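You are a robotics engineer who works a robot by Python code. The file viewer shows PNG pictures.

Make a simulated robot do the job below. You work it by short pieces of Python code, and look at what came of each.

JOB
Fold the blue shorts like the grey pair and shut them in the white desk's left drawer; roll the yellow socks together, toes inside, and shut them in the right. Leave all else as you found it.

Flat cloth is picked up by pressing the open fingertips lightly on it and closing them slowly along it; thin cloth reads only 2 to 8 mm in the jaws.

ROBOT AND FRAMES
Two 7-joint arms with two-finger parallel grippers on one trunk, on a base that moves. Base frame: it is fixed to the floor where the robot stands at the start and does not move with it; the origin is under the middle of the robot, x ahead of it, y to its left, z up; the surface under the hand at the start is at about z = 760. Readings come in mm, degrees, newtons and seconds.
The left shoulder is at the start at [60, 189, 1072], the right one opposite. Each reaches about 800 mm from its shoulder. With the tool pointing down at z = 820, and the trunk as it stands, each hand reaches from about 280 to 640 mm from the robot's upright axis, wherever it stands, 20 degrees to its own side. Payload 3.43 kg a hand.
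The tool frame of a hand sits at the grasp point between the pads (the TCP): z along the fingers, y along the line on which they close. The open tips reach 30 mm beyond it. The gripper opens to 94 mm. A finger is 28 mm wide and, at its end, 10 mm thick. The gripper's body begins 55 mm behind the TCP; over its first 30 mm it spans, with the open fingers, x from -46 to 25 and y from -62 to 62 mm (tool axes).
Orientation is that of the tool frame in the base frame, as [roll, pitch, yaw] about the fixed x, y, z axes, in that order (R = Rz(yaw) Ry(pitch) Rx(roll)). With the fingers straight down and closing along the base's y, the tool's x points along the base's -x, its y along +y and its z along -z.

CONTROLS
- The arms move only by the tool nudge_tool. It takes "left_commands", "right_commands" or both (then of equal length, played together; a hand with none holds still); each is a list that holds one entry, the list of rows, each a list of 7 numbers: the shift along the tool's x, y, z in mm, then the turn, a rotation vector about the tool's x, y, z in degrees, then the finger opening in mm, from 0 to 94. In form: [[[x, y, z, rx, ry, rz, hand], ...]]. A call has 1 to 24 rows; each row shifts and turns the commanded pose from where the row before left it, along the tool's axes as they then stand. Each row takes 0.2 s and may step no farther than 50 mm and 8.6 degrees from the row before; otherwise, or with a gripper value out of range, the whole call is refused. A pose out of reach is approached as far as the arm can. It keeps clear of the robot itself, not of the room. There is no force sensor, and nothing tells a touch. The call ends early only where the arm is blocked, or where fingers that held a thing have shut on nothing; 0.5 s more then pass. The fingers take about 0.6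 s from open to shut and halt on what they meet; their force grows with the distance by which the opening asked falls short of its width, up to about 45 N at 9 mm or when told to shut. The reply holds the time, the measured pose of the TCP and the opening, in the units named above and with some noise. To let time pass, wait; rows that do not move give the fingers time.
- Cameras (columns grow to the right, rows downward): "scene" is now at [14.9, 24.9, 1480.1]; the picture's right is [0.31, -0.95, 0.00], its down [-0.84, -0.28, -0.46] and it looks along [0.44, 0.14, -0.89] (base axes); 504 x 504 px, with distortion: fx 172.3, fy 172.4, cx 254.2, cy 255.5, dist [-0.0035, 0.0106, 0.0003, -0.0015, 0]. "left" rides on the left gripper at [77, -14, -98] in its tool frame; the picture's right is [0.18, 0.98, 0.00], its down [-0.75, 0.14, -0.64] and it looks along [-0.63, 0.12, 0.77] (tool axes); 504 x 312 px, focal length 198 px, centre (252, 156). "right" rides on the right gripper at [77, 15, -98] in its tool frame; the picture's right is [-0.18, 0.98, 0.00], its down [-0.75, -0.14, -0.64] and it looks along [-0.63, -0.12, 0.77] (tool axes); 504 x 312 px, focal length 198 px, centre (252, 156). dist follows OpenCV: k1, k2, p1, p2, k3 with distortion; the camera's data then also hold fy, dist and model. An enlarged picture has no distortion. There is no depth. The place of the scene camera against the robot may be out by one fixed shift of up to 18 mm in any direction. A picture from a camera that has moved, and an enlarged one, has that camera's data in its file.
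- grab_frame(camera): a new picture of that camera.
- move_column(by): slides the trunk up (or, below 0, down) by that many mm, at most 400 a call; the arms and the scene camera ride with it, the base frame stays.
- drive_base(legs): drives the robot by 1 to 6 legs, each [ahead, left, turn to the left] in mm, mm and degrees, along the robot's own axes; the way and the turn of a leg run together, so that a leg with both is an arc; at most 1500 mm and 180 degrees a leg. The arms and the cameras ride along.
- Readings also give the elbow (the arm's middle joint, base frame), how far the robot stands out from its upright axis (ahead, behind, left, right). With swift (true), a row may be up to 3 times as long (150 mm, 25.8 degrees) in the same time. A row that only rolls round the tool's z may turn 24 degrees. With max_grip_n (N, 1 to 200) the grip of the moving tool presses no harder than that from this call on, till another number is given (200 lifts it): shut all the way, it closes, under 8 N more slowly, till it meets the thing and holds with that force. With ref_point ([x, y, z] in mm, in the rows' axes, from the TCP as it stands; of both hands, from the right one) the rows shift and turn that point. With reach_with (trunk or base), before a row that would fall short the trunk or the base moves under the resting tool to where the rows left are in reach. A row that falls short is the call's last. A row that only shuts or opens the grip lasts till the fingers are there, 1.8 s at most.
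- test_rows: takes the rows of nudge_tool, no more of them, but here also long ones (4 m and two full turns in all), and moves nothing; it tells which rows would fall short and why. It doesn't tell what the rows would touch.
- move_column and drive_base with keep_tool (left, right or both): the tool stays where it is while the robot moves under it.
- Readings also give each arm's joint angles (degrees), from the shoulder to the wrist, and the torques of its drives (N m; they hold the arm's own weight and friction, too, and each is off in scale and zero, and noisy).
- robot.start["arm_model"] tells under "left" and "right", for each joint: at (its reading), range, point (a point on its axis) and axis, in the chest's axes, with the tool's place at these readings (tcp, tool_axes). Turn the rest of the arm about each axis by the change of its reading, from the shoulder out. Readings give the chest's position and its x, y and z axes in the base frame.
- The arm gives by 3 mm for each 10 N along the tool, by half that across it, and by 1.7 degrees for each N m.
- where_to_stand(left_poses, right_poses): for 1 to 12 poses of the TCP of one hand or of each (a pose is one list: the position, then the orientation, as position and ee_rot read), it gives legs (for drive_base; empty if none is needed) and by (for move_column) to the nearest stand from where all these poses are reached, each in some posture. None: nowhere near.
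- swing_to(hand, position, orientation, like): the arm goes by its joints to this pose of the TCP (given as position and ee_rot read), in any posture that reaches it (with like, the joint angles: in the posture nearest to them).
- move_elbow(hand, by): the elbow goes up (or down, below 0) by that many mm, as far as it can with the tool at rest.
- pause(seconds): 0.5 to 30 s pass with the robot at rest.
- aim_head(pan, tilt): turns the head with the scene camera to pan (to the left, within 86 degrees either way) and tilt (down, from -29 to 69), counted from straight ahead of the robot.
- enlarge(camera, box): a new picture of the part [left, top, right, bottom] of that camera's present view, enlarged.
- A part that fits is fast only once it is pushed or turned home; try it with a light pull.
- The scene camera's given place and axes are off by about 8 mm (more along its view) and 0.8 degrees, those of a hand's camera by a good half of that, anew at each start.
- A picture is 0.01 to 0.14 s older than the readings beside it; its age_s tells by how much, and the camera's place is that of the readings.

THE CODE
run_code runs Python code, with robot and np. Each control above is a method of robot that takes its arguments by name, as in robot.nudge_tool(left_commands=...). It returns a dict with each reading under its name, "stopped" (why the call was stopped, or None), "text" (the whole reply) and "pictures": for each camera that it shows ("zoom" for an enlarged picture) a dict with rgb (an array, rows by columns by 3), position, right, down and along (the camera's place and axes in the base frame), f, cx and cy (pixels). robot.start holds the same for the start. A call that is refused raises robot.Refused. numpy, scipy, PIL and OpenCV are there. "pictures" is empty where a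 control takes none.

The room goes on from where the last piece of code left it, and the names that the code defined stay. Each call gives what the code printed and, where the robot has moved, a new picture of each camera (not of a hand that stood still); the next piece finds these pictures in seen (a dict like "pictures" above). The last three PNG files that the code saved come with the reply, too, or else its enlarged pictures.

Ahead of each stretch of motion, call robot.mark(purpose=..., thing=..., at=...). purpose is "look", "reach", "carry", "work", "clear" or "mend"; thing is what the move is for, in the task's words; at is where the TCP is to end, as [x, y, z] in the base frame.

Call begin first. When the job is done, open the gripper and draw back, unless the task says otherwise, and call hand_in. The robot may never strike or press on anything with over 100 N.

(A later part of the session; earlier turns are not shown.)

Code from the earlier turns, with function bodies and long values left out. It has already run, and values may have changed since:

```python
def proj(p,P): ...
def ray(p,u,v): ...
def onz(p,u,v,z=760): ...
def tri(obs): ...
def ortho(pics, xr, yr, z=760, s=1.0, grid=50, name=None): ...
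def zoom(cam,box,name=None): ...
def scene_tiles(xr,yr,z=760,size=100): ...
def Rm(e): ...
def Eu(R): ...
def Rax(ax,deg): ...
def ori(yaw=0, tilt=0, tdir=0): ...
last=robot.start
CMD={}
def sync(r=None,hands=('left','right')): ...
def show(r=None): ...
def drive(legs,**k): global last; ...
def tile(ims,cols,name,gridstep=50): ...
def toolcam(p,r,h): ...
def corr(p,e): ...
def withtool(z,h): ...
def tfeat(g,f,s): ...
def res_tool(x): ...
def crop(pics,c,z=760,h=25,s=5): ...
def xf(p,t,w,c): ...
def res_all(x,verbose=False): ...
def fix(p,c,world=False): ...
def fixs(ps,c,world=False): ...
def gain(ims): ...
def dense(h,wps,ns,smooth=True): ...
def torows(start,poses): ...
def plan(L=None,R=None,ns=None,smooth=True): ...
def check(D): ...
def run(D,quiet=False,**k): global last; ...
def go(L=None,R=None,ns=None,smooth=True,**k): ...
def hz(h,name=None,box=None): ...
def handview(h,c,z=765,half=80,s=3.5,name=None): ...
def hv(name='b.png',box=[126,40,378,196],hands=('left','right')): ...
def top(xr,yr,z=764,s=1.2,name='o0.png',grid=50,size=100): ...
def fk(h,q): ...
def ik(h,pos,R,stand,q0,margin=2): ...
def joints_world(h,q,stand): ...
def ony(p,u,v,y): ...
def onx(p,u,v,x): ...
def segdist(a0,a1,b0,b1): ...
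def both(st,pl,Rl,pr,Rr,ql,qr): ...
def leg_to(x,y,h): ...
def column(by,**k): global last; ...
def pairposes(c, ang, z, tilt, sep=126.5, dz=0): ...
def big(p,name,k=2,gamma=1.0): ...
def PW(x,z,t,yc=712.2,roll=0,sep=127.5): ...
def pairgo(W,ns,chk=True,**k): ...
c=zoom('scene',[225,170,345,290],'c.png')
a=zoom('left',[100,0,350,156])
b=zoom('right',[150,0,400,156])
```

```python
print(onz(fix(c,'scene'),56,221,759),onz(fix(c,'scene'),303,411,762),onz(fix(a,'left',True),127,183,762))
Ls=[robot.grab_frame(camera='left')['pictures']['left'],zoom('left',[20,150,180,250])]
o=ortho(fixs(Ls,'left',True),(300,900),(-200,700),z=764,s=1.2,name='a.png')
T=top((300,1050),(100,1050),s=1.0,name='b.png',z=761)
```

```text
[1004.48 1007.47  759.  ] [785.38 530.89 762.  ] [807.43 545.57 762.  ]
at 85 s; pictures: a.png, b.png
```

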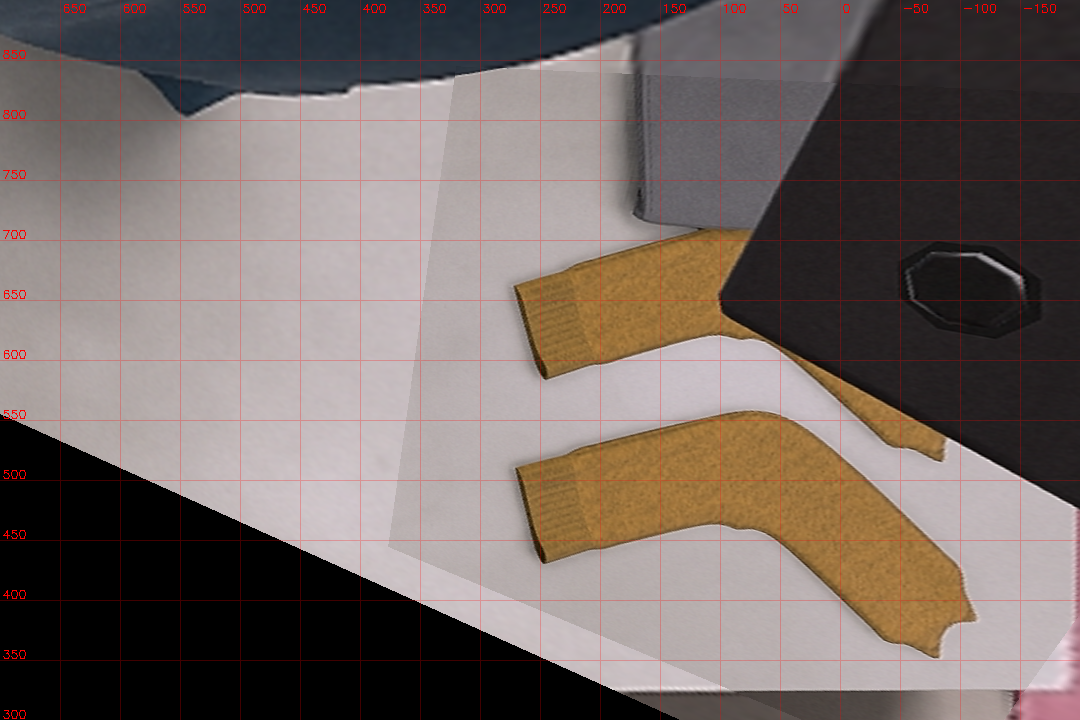

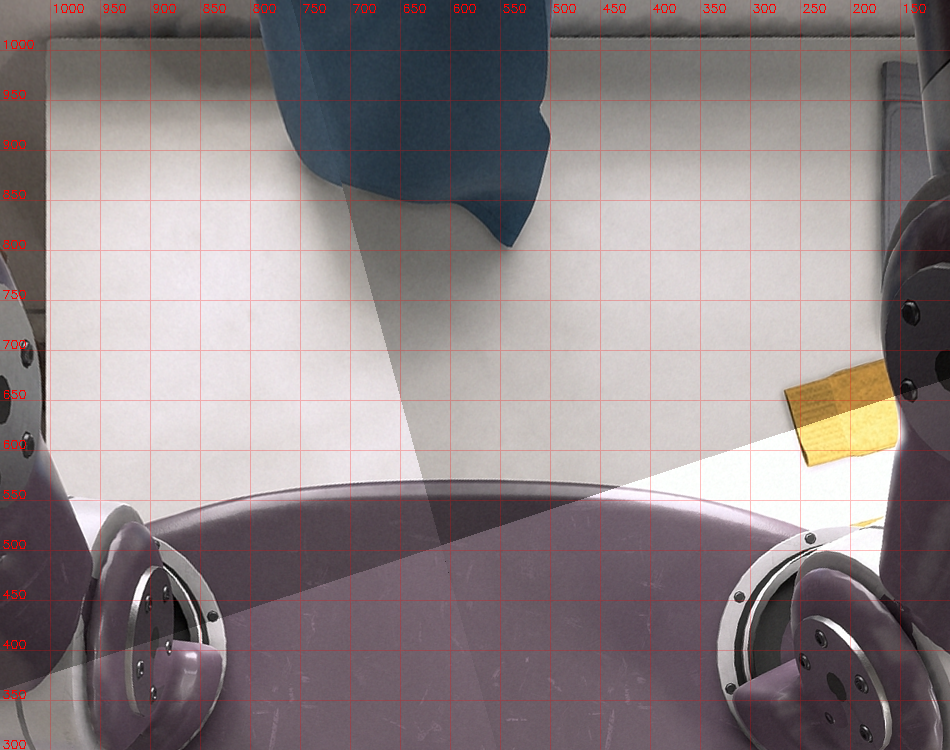

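```python
robot.mark(purpose='mend',thing='blue shorts',at=[560,805,1070])
drive([[-100,40,0]])
y0=(CMD['left'][0][1]+CMD['right'][0][1])/2
pairgo([PW(700,1222,20,y0+18,roll=-2),PW(630,1150,16,y0+24,roll=-1),PW(555,1070,12,y0+24,roll=0)],[4,4,4])
def handortho(xr,yr,z=766,s=1.4,name='c.png'):
    o=[]
    for h in('left','right'):
        ps=[robot.grab_frame(camera=h)['pictures'][h],zoom(h,[0,0,252,156]),zoom(h,[252,0,504,156]),zoom(h,[126,20,378,176])]
        o.append(ortho(fixs(ps,h,True),xr,yr,z=z,s=s))
    tile(o,2,name,0)
handortho((450,900),(420,880),s=1.3)
T4=top((450,900),(420,880),s=1.6,z=766,name='o1.png')
```

```text
t 86.6 stopped None base [187.5, 651.3, -0.1] chest z 1355.0 out [590.0, 250.0, 260.0, 280.0]
  left [749.8, 786.6, 1258.6] [158.0, 2.0, 89.9] w 5.8 | cmd [ 749.8  786.6 1258.6] 
     q [-6.9, 16.4, 33.4, 76.9, -1.4, 31.1, -81.8] tau [0.04, -12.36, -11.17, -5.31, -0.02, -0.45, 0.04]
  right [749.6, 659.6, 1263.3] [-158.0, -2.1, -90.0] w 4.8 | cmd [ 749.6  659.6 1263.3] 
     q [-25.3, 30.2, 18.5, 74.0, -17.4, 39.3, -53.3] tau [-0.14, -15.1, -11.46, -6.29, -0.23, -0.54, 0.05]
left 12 max step 28.1 1.0
right 12 max step 28.5 1.0
every row is in reach
t 89.7 stopped None base [187.7, 651.2, -0.1] chest z 1355.1 out [400.0, 250.0, 260.0, 280.0]
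  left [554.6, 811.2, 1069.9] [167.8, 0.2, 90.0] w 5.4 | cmd [ 555.   810.8 1070. ] 
     q [-7.0, -1.2, 75.9, 89.8, -21.9, 3.5, -61.2] tau [-0.2, -7.54, -8.56, -2.23, 0.03, -0.21, -0.01]
  right [554.8, 683.0, 1070.4] [-167.8, -0.1, -90.2] w 4.8 | cmd [ 555.   683.4 1070. ] 
     q [-39.6, 21.9, 51.1, 88.2, -40.0, 12.3, -11.6] tau [-0.97, -11.77, -8.62, -3.45, -0.15, -0.16, 0.02]
at 91 s; pictures: scene, right, left, c.png, o1.png
```

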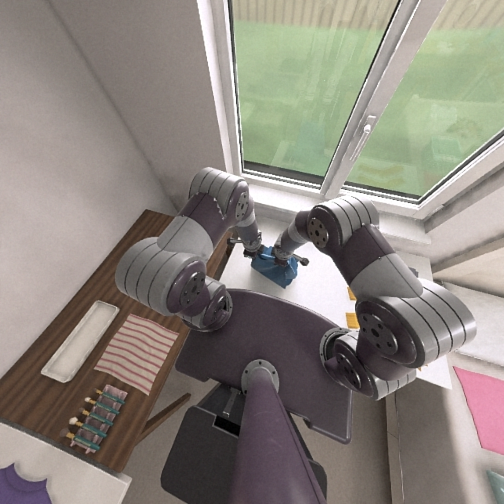

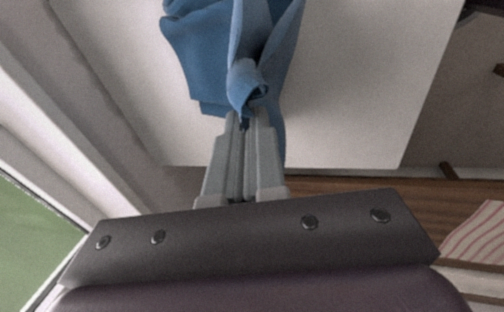

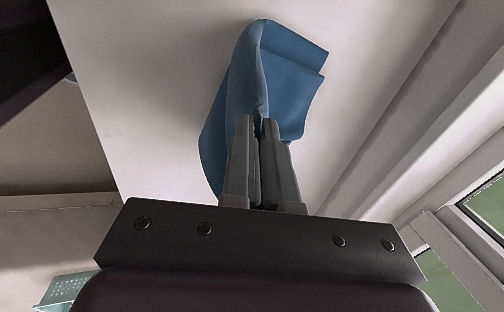

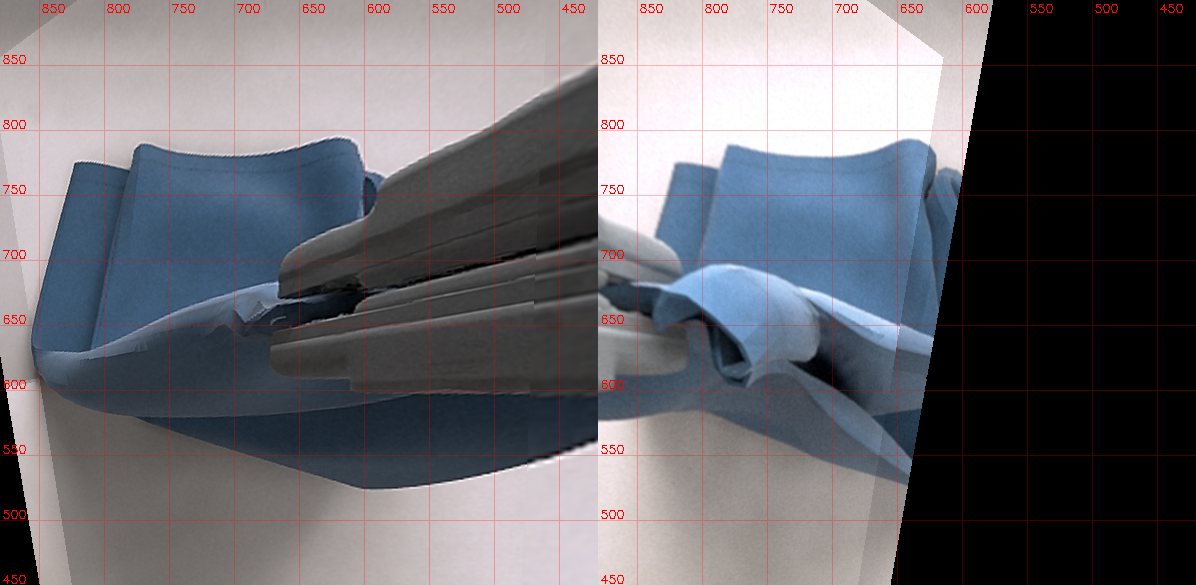

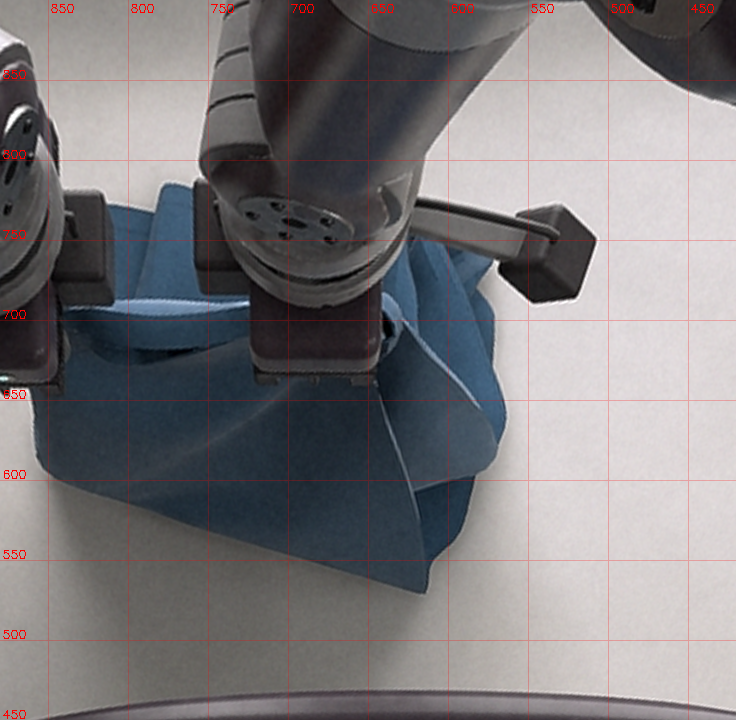

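```python
robot.mark(purpose='mend',thing='blue shorts',at=[290,811,795])
yc=747
pairgo([PW(465,985,8,yc)],[5],quiet=True)
drive([[-230,0,0]],keep_tool='both')
D=plan(L=[w[0] for w in (PW(380,895,20,yc),PW(315,825,35,yc))],R=[w[1] for w in (PW(380,895,20,yc),PW(315,825,35,yc))],ns=[5,4]);check(D)
T4=top((350,900),(420,920),s=1.6,z=766,name='o1.png')
```

```text
left 5 max step 24.8 0.8
right 5 max step 24.8 0.8
every row is in reach
t 98.0 stopped None base [39.6, 655.1, -0.1] chest z 1346.2 out [460.0, 260.0, 260.0, 280.0]
  left [466.0, 810.3, 984.6] [171.9, -0.3, 89.8] w 5.4 | cmd [466.  810.3 984.6] 
     q [-5.9, 42.4, 38.6, 92.5, -146.2, 2.1, 62.0] tau [0.25, -12.18, -7.77, -0.77, 0.01, 0.0, 0.0]
  right [465.2, 684.1, 984.5] [-172.0, 0.0, -90.2] w 4.8 | cmd [465.2 684.1 984.5] 
     q [-33.2, 56.0, 19.7, 89.3, -28.0, 9.3, -29.2] tau [-0.96, -15.33, -8.23, -2.46, -0.13, -0.18, 0.1]
left 9 max step 25.3 3.8
right 9 max step 25.1 3.8
left hand would fall short: row 5, 7 (row 5: joint 3, 5 at its end (1 is at the shoulder); short by 25.0 mm and 3.0 degrees; another posture of the arm reaches the last pose; with reach_with the robot looks for a place from which the rows are in reach)
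right hand would fall short: row 7, 9 (row 7: the arm would meet the robot's body; short by 17.0 mm and 3.0 degrees; the last pose is in reach with the trunk moved by -350.0 mm; with reach_with the robot looks for a place from which the rows are in reach)
at 98 s; pictures: scene, right, left, o1.png
```

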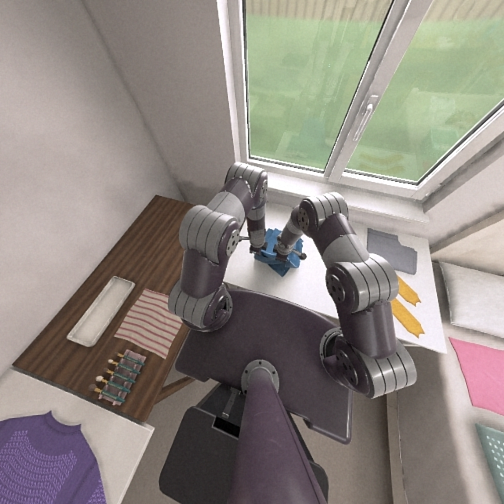

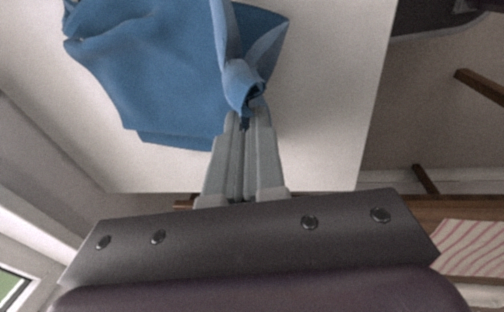

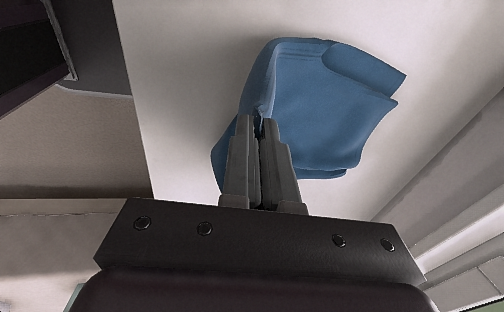

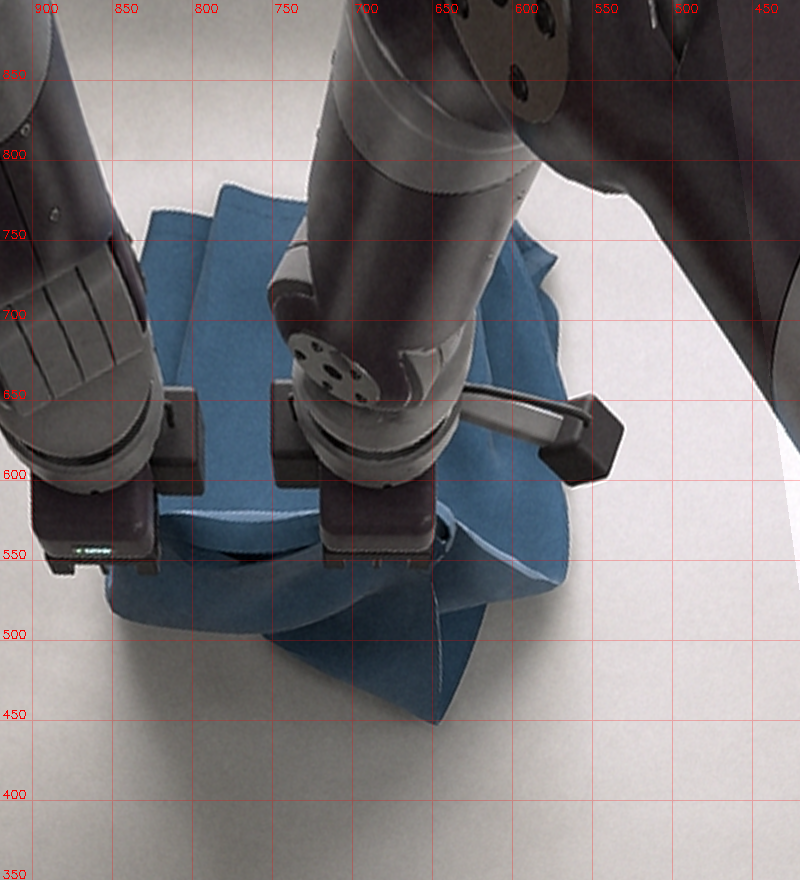

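```python
st=(*last['robot x, y, heading'],last['chest position'][2])
q,e=ik('left',[466,810.3,984.6],ori(-90,2,0),st,np.array([-6,42,36,92,0,8,-84.]));print(np.round(q,1),e)
q0=np.array(last['left_joint angles'])
for f in (0,.25,.5,.75,1): print(joints_world('left',q0+(q-q0)*f,st)[-1])
def swing(h,pos,R,like=None):
    global last
    k=dict(like=[float(v) for v in like]) if like is not None else {}
    last=robot.swing_to(hand=h,position=[float(v) for v in pos],orientation=[float(v) for v in Eu(R)],**k);sync(hands=(h,));show();return last
```

```text
[ -5.1  45.7  35.2  88.5  -0.9   8.7 -83.9] 0.00026122747547582397
[463.2  809.43 987.35]
[472.38 818.13 987.73]
[473.03 825.18 987.09]
[468.29 823.59 985.63]
[466.  810.3 984.6]
at 98 s; pictures: none, as the robot has not moved
```

```python
robot.mark(purpose='mend',thing='blue shorts',at=[466,803,985])
q,e=ik('left',[466,803,984.6],ori(-90,8,0),st,np.array([-6,42,38,92,-15,3,-69.]));print(np.round(q,1),e)
for f in (0,.25,.5,.75,1): print(joints_world('left',q0+(q-q0)*f,st)[-1])
swing('left',[466,803,984.6],ori(-90,8,0),q)
```

```text
[ -6.7  37.1  49.9  82.6 -19.6   2.7 -63.7] 0.006382745042811395
[463.2  809.43 987.35]
[465.44 811.04 986.85]
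[465.83 810.89 986.12]
[465.54 808.22 985.28]
[466.  803.  984.6]
t 100.7 stopped None base [39.7, 655.2, -0.0] chest z 1343.0 out [460.0, 260.0, 260.0, 280.0]
  left [466.9, 803.4, 984.5] [172.1, 0.1, 89.9] w 5.4 | cmd [466.9 803.4 984.5] 
     q [-6.8, 37.9, 46.4, 86.5, -35.1, 1.6, -48.0] tau [-0.34, -12.31, -7.94, -1.55, -0.25, 0.0, 0.1]
  right [464.7, 684.2, 984.8] [-172.0, 0.1, -90.2] w 4.8 | cmd [465.2 684.1 984.5] 
     q [-33.3, 59.0, 12.4, 94.3, -30.5, 8.6, -26.7] tau [-0.36, -14.78, -8.53, -2.49, -0.06, -0.14, 0.13]
at 101 s; pictures: scene, left
```

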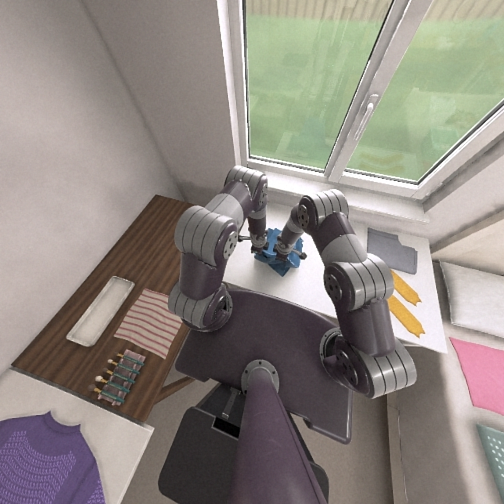

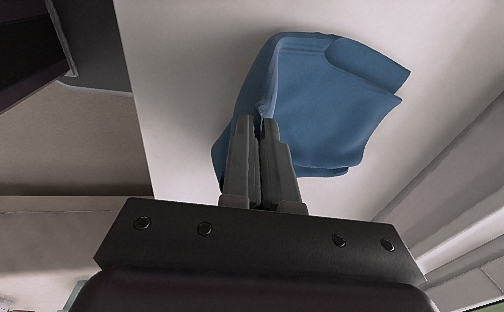

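```python
robot.mark(purpose='mend',thing='blue shorts',at=[280,811,800])
column(-220,keep_tool='both')
pairgo([PW(385,897,14,yc)],[5],quiet=True)
drive([[-100,0,0]],keep_tool='both')
pairgo([PW(320,832,21,yc),PW(282,803,25,yc)],[4,3])
T4=top((250,850),(420,920),s=1.6,z=766,name='o1.png')
hv('a.png',box=[60,0,444,238]);
```

```text
t 103.7 stopped None base [39.7, 655.2, -0.1] chest z 1314.6 out [460.0, 260.0, 260.0, 280.0]
  left [466.5, 803.1, 985.8] [172.1, 0.1, 89.9] w 5.4 | cmd [466.5 803.1 985.8] 
     q [-6.9, 32.1, 46.2, 89.8, -13.6, 4.0, -69.5] tau [-0.44, -11.54, -8.18, -2.07, -0.03, -0.09, 0.01]
  right [465.1, 684.2, 985.3] [-172.0, 0.0, -90.2] w 4.8 | cmd [465.1 684.2 985.3] 
     q [-33.3, 53.3, 14.1, 95.9, -24.0, 10.8, -33.2] tau [-0.28, -14.78, -8.63, -2.95, -0.08, -0.16, 0.0]
left 5 max step 24.2 1.2
right 5 max step 23.8 1.2
every row is in reach
t 109.6 stopped None base [-59.8, 656.2, -0.1] chest z 1311.6 out [480.0, 260.0, 260.0, 280.0]
  left [386.2, 810.0, 897.3] [165.9, -0.1, 90.1] w 5.8 | cmd [386.2 810.  897.3] 
     q [-5.9, 40.6, 65.2, 63.0, -151.6, 3.4, 67.7] tau [-0.38, -12.5, -7.69, -2.0, -0.11, 0.3, 0.11]
  right [386.1, 683.6, 897.2] [-166.1, 0.2, -90.0] w 4.8 | cmd [386.1 683.6 897.2] 
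     q [-33.1, 67.4, 16.7, 84.3, -92.6, 7.4, 34.8] tau [-0.11, -14.95, -7.91, -2.45, -0.04, 0.18, 0.05]
left 7 max step 26.5 1.7
right 7 max step 26.5 1.8
left hand would fall short: row 5 (row 5: joint 3, 5 at its end (1 is at the shoulder); short by 19.0 mm and 2.0 degrees; another posture of the arm reaches the last pose; with reach_with the robot looks for a place from which the rows are in reach)
t 111.0 stopped None base [-59.6, 656.2, -0.2] chest z 1311.7 out [400.0, 260.0, 260.0, 280.0]
  left [320.7, 808.6, 831.3] [159.2, -1.0, 90.2] w 5.4 | cmd [282.  810.8 803. ] 
     q [-9.2, 41.7, 95.6, 37.4, -163.8, 15.9, 82.9] tau [-0.22, -9.47, -5.19, -1.48, -0.12, 0.58, 0.07]
  right [306.5, 683.8, 820.3] [-157.8, 0.0, -90.1] w 4.8 | cmd [282.  683.2 803. ] 
     q [-44.0, 57.5, 69.9, 44.3, -117.5, 17.1, 70.3] tau [0.04, -12.93, -5.69, -2.06, -0.11, 0.23, 0.07]
at 111 s; pictures: scene, right, left, o1.png, a.png
```

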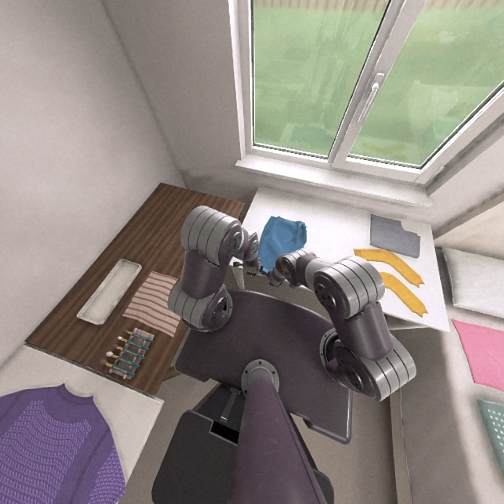

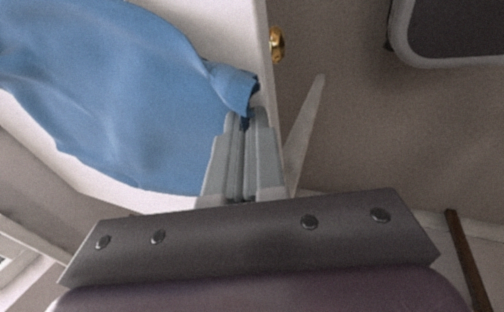

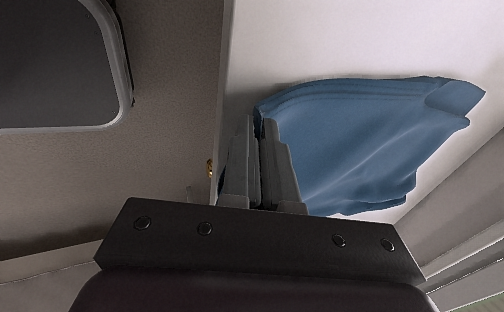

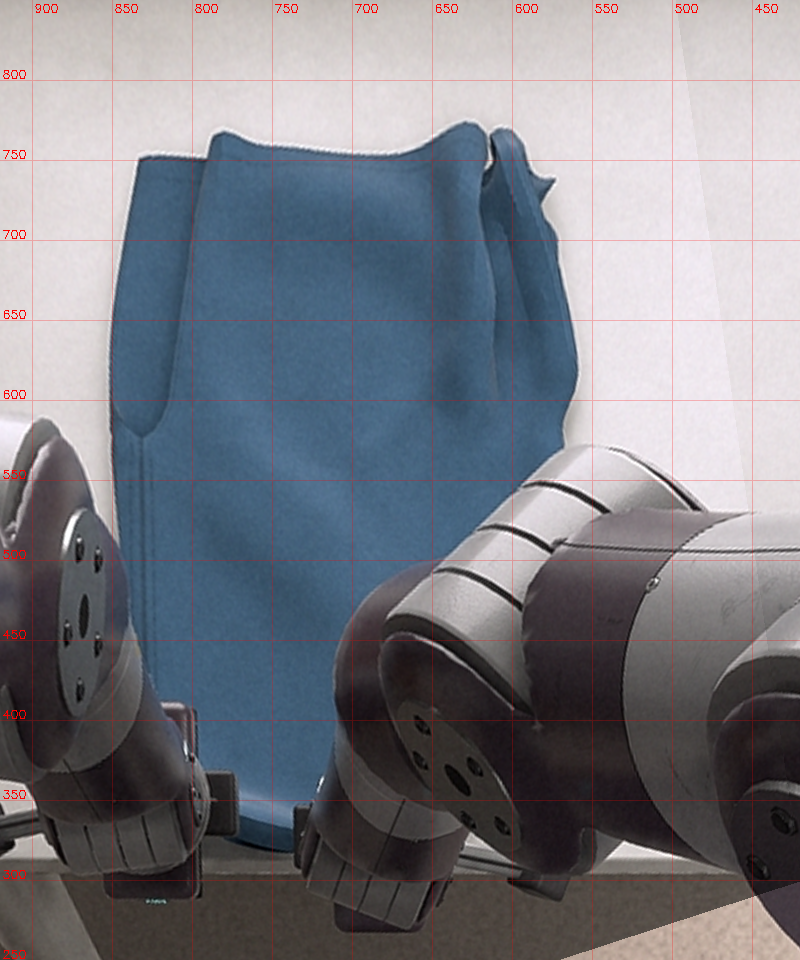

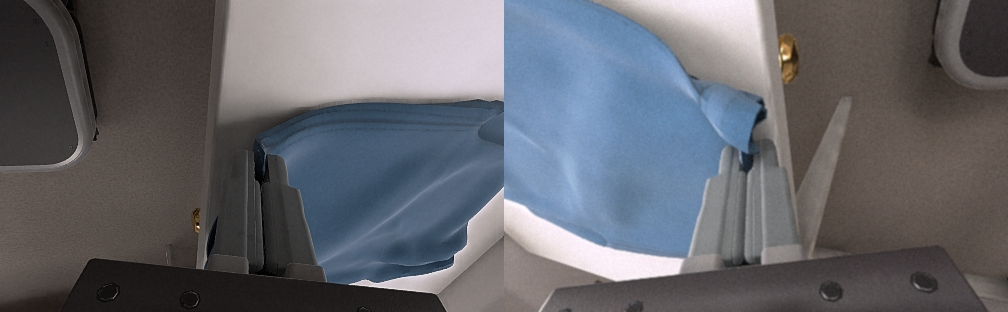

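```python
print(last['text'][:700])
def run(D,quiet=False,**k):
    global last
    n=len(next(iter(D.values())))
    for h in D:
        rr=np.array(torows(CMD[h],D[h]))
        if not k.get('swift'): assert np.linalg.norm(rr[:,:3],axis=1).max()<=50 and np.linalg.norm(rr[:,3:6],axis=1).max()<=8.6,(h,np.linalg.norm(rr[:,:3],axis=1).max(),np.linalg.norm(rr[:,3:6],axis=1).max())
    for i in range(0,n,24):
        a={h+'_commands':[torows(CMD[h],D[h][i:i+24])] for h in D}
        t=robot.test_rows(**a)['text']
        if 'every row is in reach' not in t and not k.get('reach_with'): raise RuntimeError(t)
        last=robot.nudge_tool(**a,**k)
        for h in D: CMD[h]=list(D[h][i:i+24][-1])
        head=last['text'].split('clock:')[0].strip()
        if head: print('NOTE',head)
        if last['stopped'] or any(np.linalg.norm(CMD[h][0]-last[h+'_position'])>14 for h in D):
            print('OFF',last['stopped']); show(); sync(hands=tuple(D)); raise RuntimeError('motion ended off its aim')
    if not quiet: show()
    return last
def column(by,**k):
    global last
    z0=last['chest position'][2];last=robot.move_column(by=by,**k);sync();show()
    if abs(last['chest position'][2]-z0-by)>25: raise RuntimeError('column short '+last['text'].split('clock:')[0])
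    return last
def drive(legs,**k):
    global last
    last=robot.drive_base(legs=legs,**k);sync();show()
    head=last['text'].split('clock:')[0].strip()
    if head or last['stopped']: print('NOTE',head,last['stopped'])
    return last
sync()
robot.mark(purpose='clear',thing='blue shorts',at=[330,809,890])
pl,pr=CMD['left'][0],CMD['right'][0]
go(L=[(None,None,55),(pl+[15,5,65],ori(-90,10,0),60)],R=[(None,None,55),(pr+[25,-15,75],ori(90,10,0),60)],ns=[1,4],smooth=False)
T4=top((250,850),(420,920),s=1.6,z=766,name='o1.png')
hv('a.png',box=[60,0,444,238]);
```

```text
clock: 111.0
left_position: [320.7, 808.6, 831.3]
left_ee_rot: [159.2, -1.0, 90.2]
left_width: 5.4
left_joint angles: [-9.2, 41.7, 95.6, 37.4, -163.8, 15.9, 82.9]
left_joint torques: [-0.22, -9.47, -5.19, -1.48, -0.12, 0.58, 0.07]
left_elbow: [188.0, 814.0, 1289.9]
left hand out of reach, approached as far as the arm can: row 5 (row 5: joint 3, 5 at its end (1 is at the shoulder); short by 19.0 mm and 2.0 degrees)
right_position: [306.5, 683.8, 820.3]
right_ee_rot: [-157.8, 0.0, -90.1]
right_width: 4.8
right_joint angles: [-44.0, 57.5, 69.9, 44.3, -117.5, 17.1, 70.3]
right_joint torques: [0.04, -12.93, -5.69, -2.06, -0.11, 0.23, 0.07]
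right_elbow: [175.0, 631.9, 1274.0]
left joints allow a t
t 113.3 stopped None base [-59.7, 656.2, -0.2] chest z 1311.7 out [430.0, 260.0, 260.0, 280.0]
  left [335.3, 813.7, 896.8] [169.7, 0.0, 90.0] w 60.9 | cmd [335.7 813.6 896.3] 
     q [-5.9, 32.0, 76.9, 62.9, -152.4, 2.5, 68.4] tau [0.01, -10.24, -7.13, -1.48, 0.09, 0.19, 0.01]
  right [330.5, 668.6, 896.1] [-169.6, 0.0, -90.0] w 60.5 | cmd [331.5 668.8 895.3] 
     q [-35.0, 53.6, 39.7, 79.4, -103.3, 6.1, 47.8] tau [-0.63, -12.91, -7.6, -1.96, 0.08, 0.18, 0.06]
at 113 s; pictures: scene, right, left, o1.png, a.png
```

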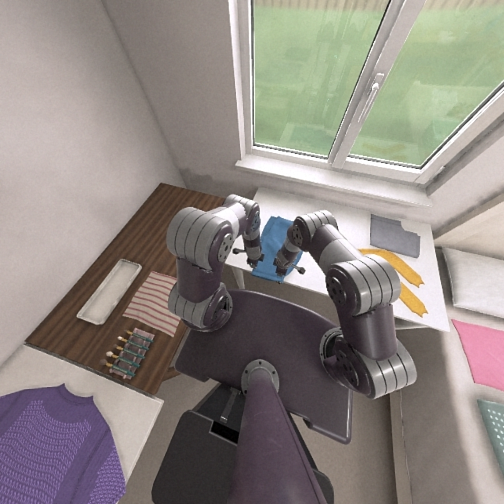

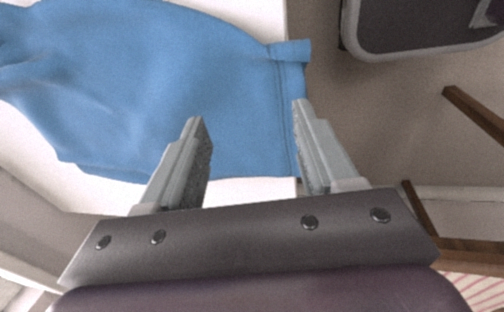

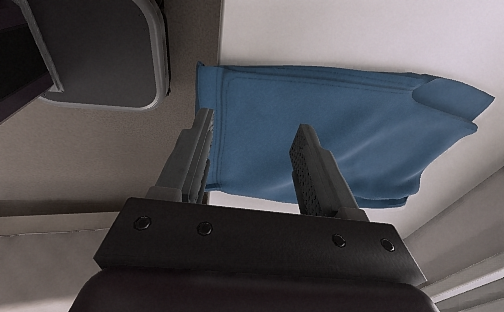

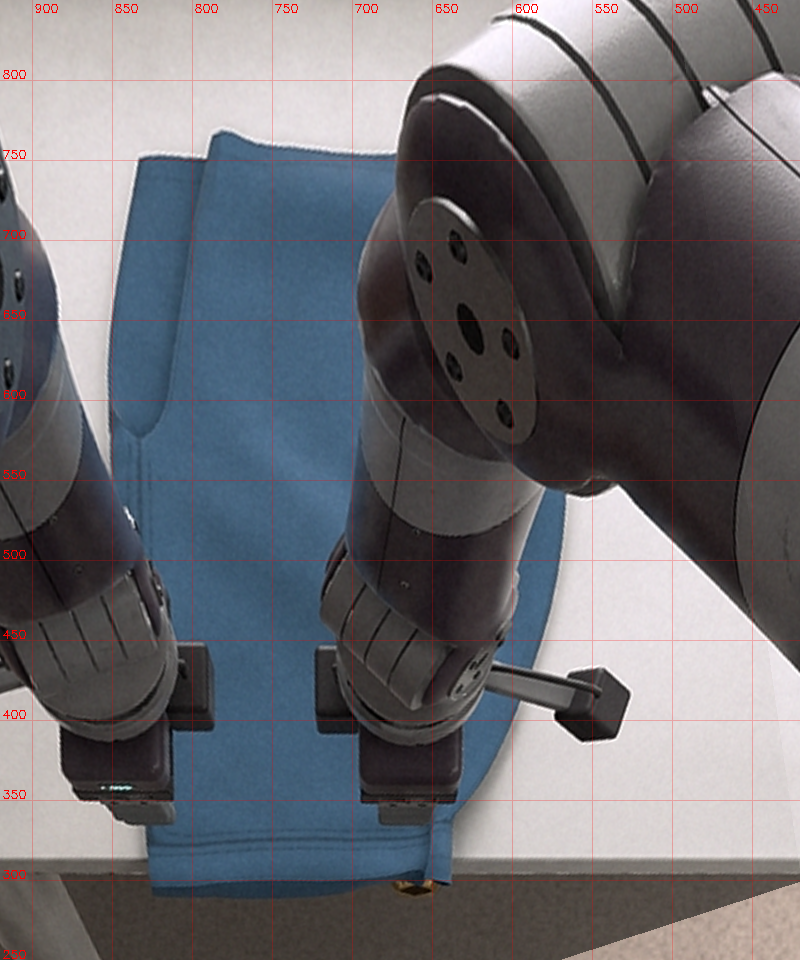

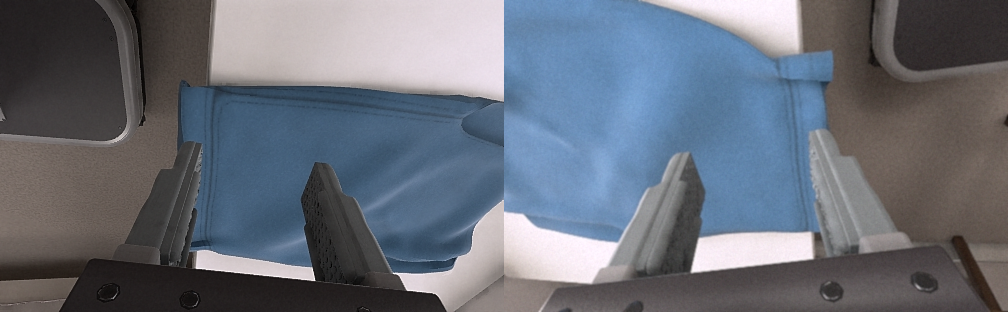

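```python
robot.mark(purpose='mend',thing='blue shorts',at=[700,500,890])
D=plan(L=[([335,830,990],ori(-90,10,0),60),([320,900,1110],ori(-80,0,0),60)],R=[([380,610,990],ori(70,6,0),60),([450,490,1110],ori(60,0,0),60)],ns=[4,5])
check(D);run(D)
```

```text
left 9 max step 31.0 2.8
right 9 max step 40.0 5.1
every row is in reach
t 117.5 stopped None base [-59.7, 656.2, -0.2] chest z 1314.5 out [560.0, 260.0, 340.0, 270.0]
  left [319.0, 899.3, 1111.1] [179.7, 0.1, 100.1] w 60.9 | cmd [ 320.  900. 1110.] 
     q [10.2, 34.3, -3.1, 130.9, 0.4, 17.5, -90.4] tau [-0.51, -10.0, -6.87, -2.34, 0.02, 0.06, -0.03]
  right [448.2, 488.7, 1110.7] [180.0, 0.4, -119.7] w 60.5 | cmd [ 450.  490. 1110.] 
     q [-2.9, 45.3, 1.2, 96.1, 0.5, 37.1, -58.0] tau [-0.96, -14.03, -9.25, -4.48, -0.05, -0.14, 0.13]
at 118 s; pictures: scene, right, left
```

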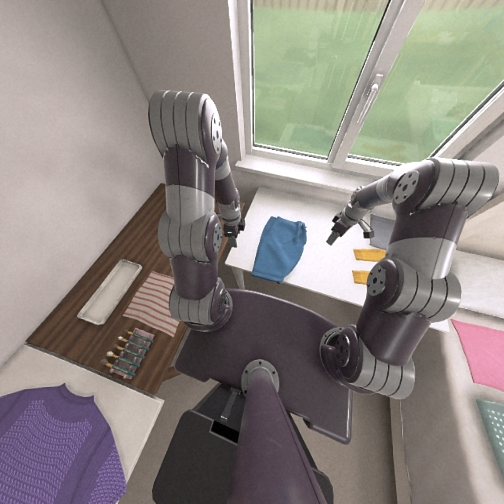

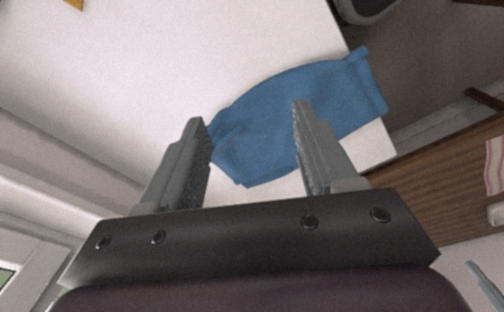

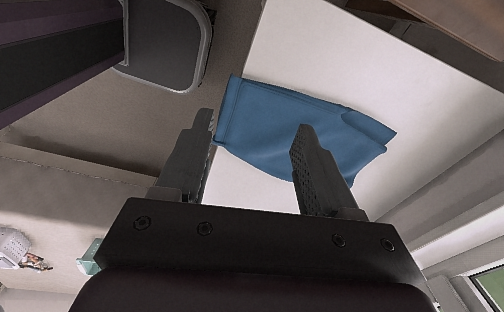

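```python
T5a=top((250,850),(420,920),s=1.6,z=766,name='o0.png')
column(-215);drive([[280,-10,0]])
T5=top((450,850),(420,920),s=2,z=766,name='o1.png')
a=zoom('right',[130,40,380,195]);big(a,'a.png')
```

```text
t 120.7 stopped None base [-59.7, 656.2, -0.2] chest z 1099.1 out [560.0, 260.0, 340.0, 270.0]
  left [319.6, 899.6, 895.9] [179.8, 0.0, 100.1] w 60.9 | cmd [319.6 899.6 895.9] 
     q [10.1, 34.4, -3.3, 130.8, 0.0, 17.8, -89.8] tau [-0.13, -10.33, -6.2, -2.32, -0.03, -0.02, 0.03]
  right [448.7, 488.6, 895.7] [-179.9, 0.2, -119.7] w 60.5 | cmd [448.7 488.6 895.7] 
     q [-2.9, 45.3, 1.2, 96.0, 0.2, 37.2, -57.7] tau [-0.24, -14.22, -8.97, -4.36, -0.03, -0.1, 0.07]
t 123.2 stopped None base [220.9, 641.8, -0.1] chest z 1099.0 out [560.0, 260.0, 340.0, 270.0]
  left [600.4, 888.3, 895.2] [179.9, 0.0, 100.1] w 60.9 | cmd [600.4 888.3 895.2] 
     q [10.1, 34.5, -3.3, 130.7, 0.0, 17.7, -89.8] tau [-0.01, -10.82, -6.18, -1.81, 0.01, -0.01, 0.0]
  right [729.6, 477.8, 895.3] [-179.9, 0.2, -119.7] w 60.5 | cmd [729.6 477.8 895.3] 
     q [-3.0, 45.3, 1.2, 95.9, 0.2, 37.3, -57.6] tau [-0.18, -14.93, -8.78, -4.32, -0.03, -0.07, 0.04]
at 123 s; pictures: scene, right, left, o0.png, o1.png, a.png
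```

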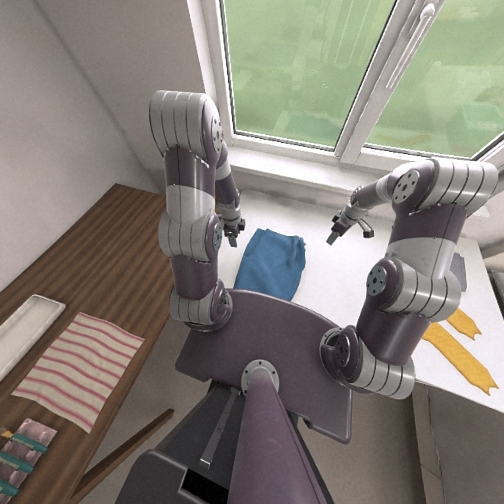

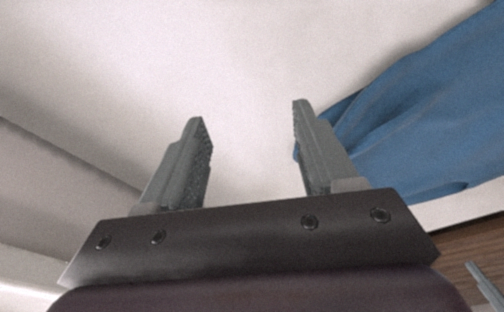

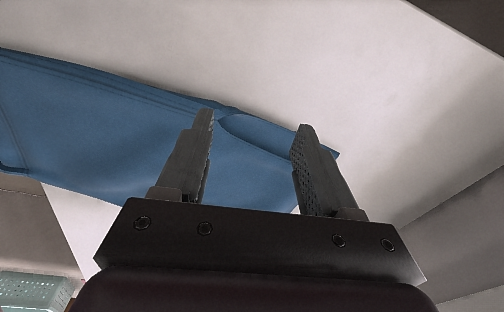

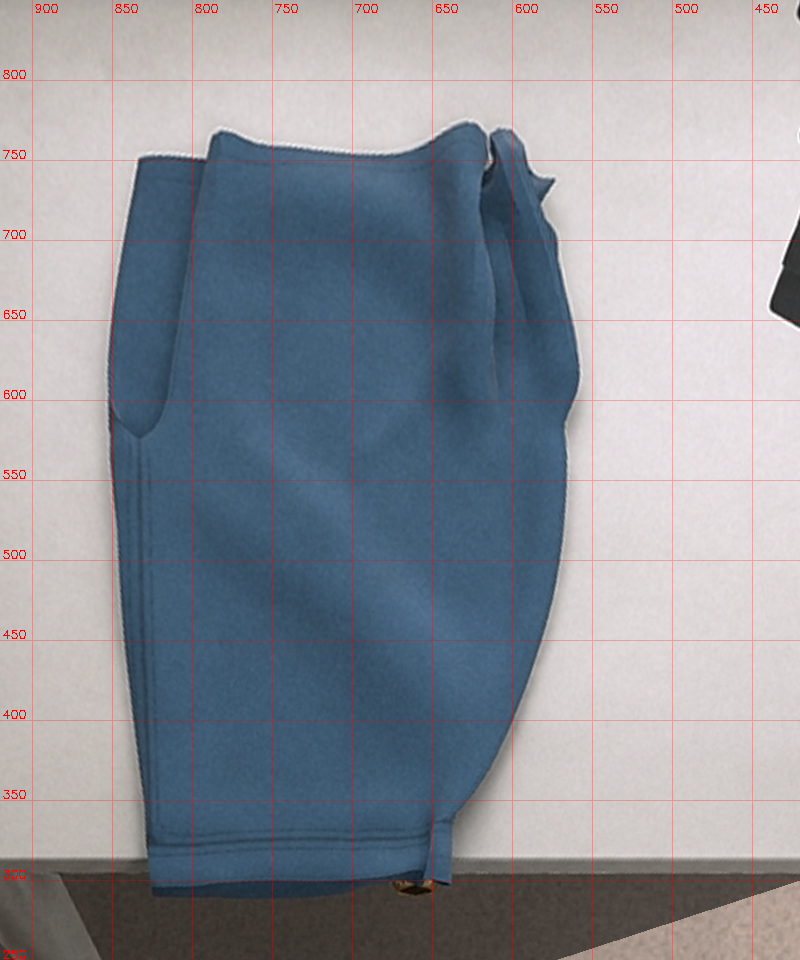

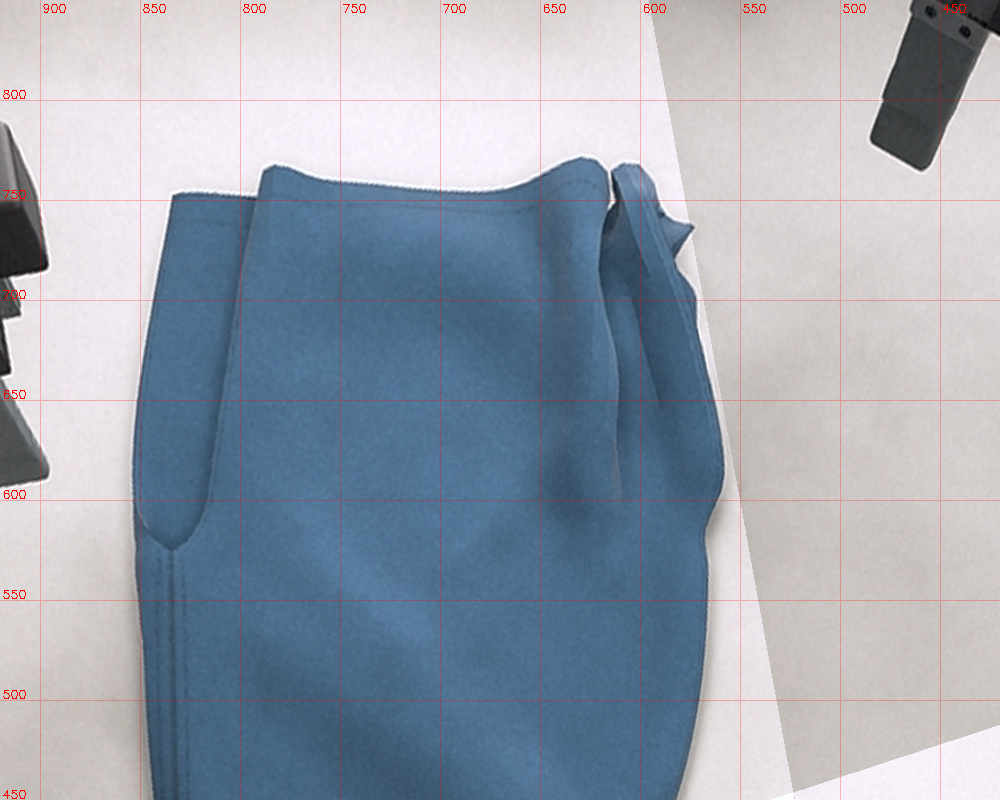

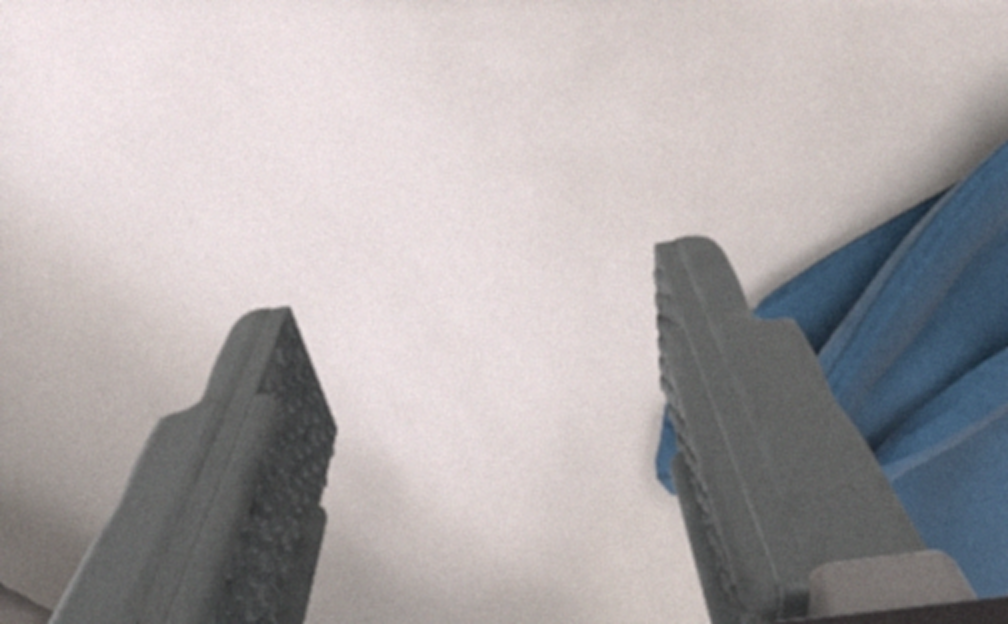

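```python
robot.mark(purpose='mend',thing='blue shorts',at=[725,560,855])
go(R=[([725,555,860],ori(95,0,0),94)],ns=[5])
a=zoom('right',[150,60,350,200]);big(a,'a.png')
c=zoom('scene',[262,205,346,289]);big(c,'c.png')
```

```text
t 125.2 stopped None base [220.9, 641.8, -0.1] chest z 1099.1 out [570.0, 260.0, 350.0, 270.0]
  left [599.3, 888.3, 895.5] [179.8, 0.0, 100.1] w 60.9 | cmd [600.4 888.3 895.2] 
     q [10.1, 34.4, -3.2, 130.8, 0.0, 17.7, -89.9] tau [-0.1, -10.37, -6.72, -1.97, 0.01, 0.0, 0.0]
  right [724.2, 554.5, 860.7] [179.8, -0.1, -85.3] w 93.5 | cmd [725. 555. 860.] 
     q [-12.9, 50.0, 2.9, 92.3, -0.2, 34.8, -81.8] tau [-0.42, -15.12, -9.17, -3.96, -0.01, -0.02, 0.0]
at 125 s; pictures: scene, right, a.png, c.png
```

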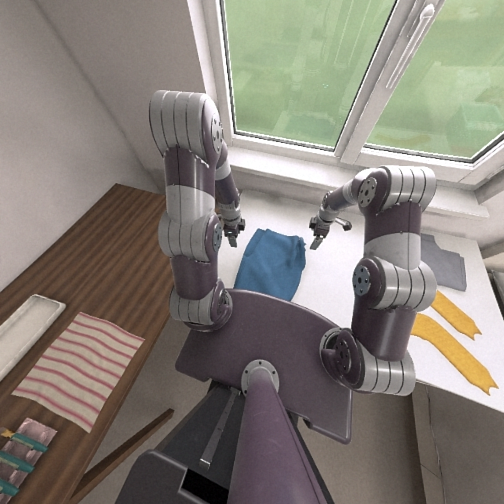

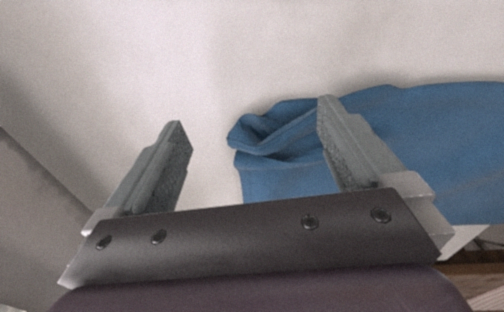

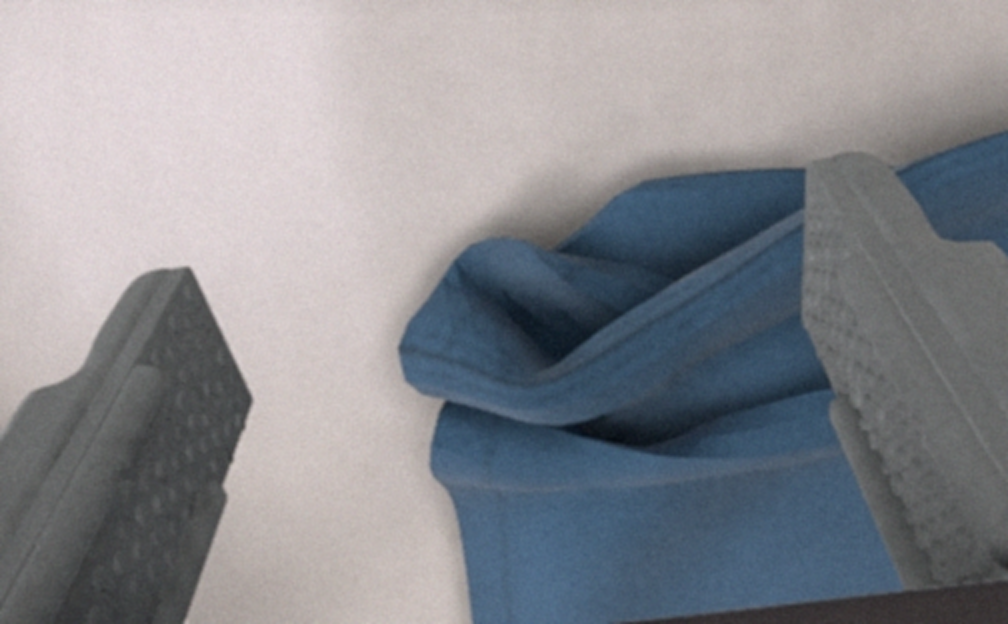

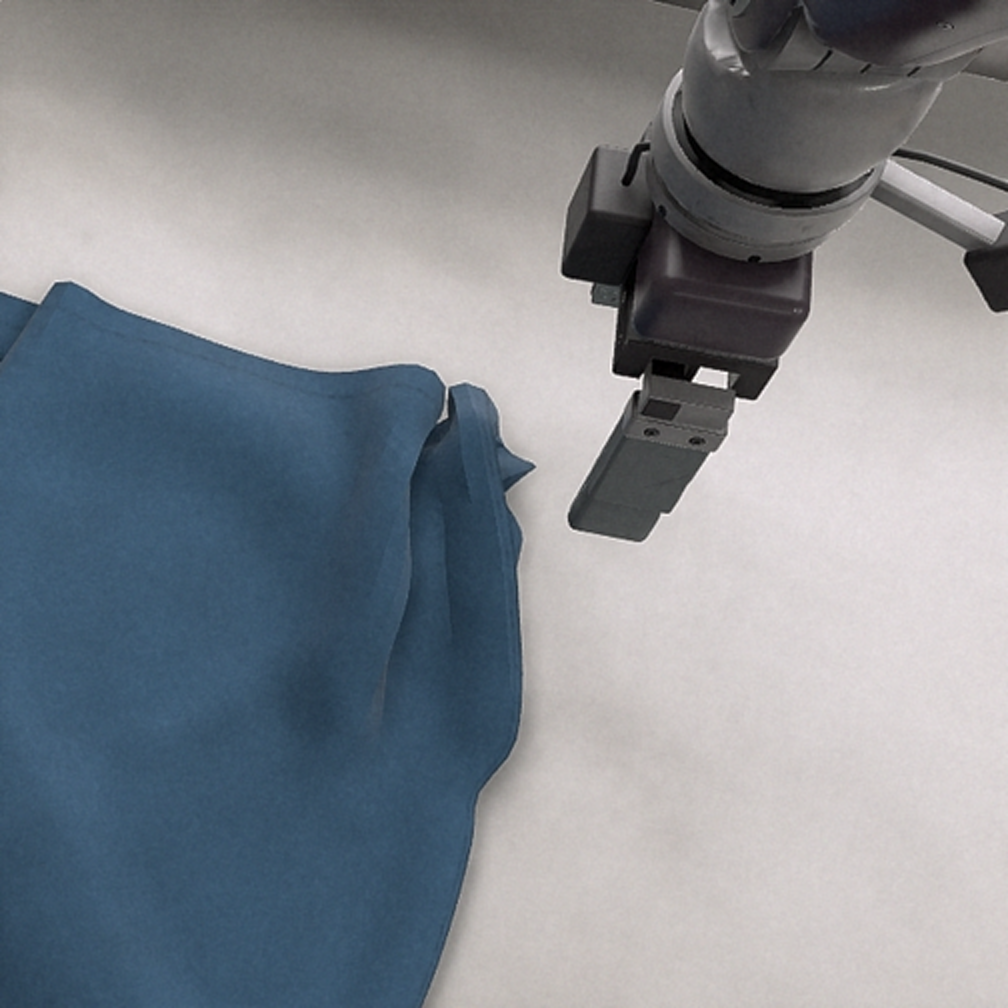

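```python
robot.mark(purpose='mend',thing='blue shorts',at=[672,574,795])
go(L=[([730,782,832],ori(0,0,0),42)],R=[([672,572,835],ori(0,8,90),44)],ns=[12])
a,pa=handview('left',(735,785),z=772);b,pb=handview('right',(690,585),z=770)
tile([a,b],2,'a.png',0);tile([pa[1]['rgb'],pb[1]['rgb']],2,'b.png',0);
```

```text
t 128.2 stopped None base [220.9, 641.8, -0.1] chest z 1099.1 out [550.0, 260.0, 260.0, 270.0]
  left [729.6, 782.4, 832.2] [179.9, -0.2, -179.8] w 41.8 | cmd [730. 782. 832.] 
     q [-6.4, 57.8, -5.8, 97.5, -0.3, 30.5, 7.0] tau [-0.05, -15.34, -8.45, -2.71, 0.11, -0.04, -0.01]
  right [671.3, 571.3, 835.6] [172.2, 0.0, 179.9] w 43.5 | cmd [672. 572. 835.] 
     q [-13.0, 44.9, 9.4, 103.2, 20.7, 22.0, -6.3] tau [0.18, -13.24, -8.37, -3.63, 0.09, 0.05, 0.03]
at 128 s; pictures: scene, right, left, a.png, b.png
```

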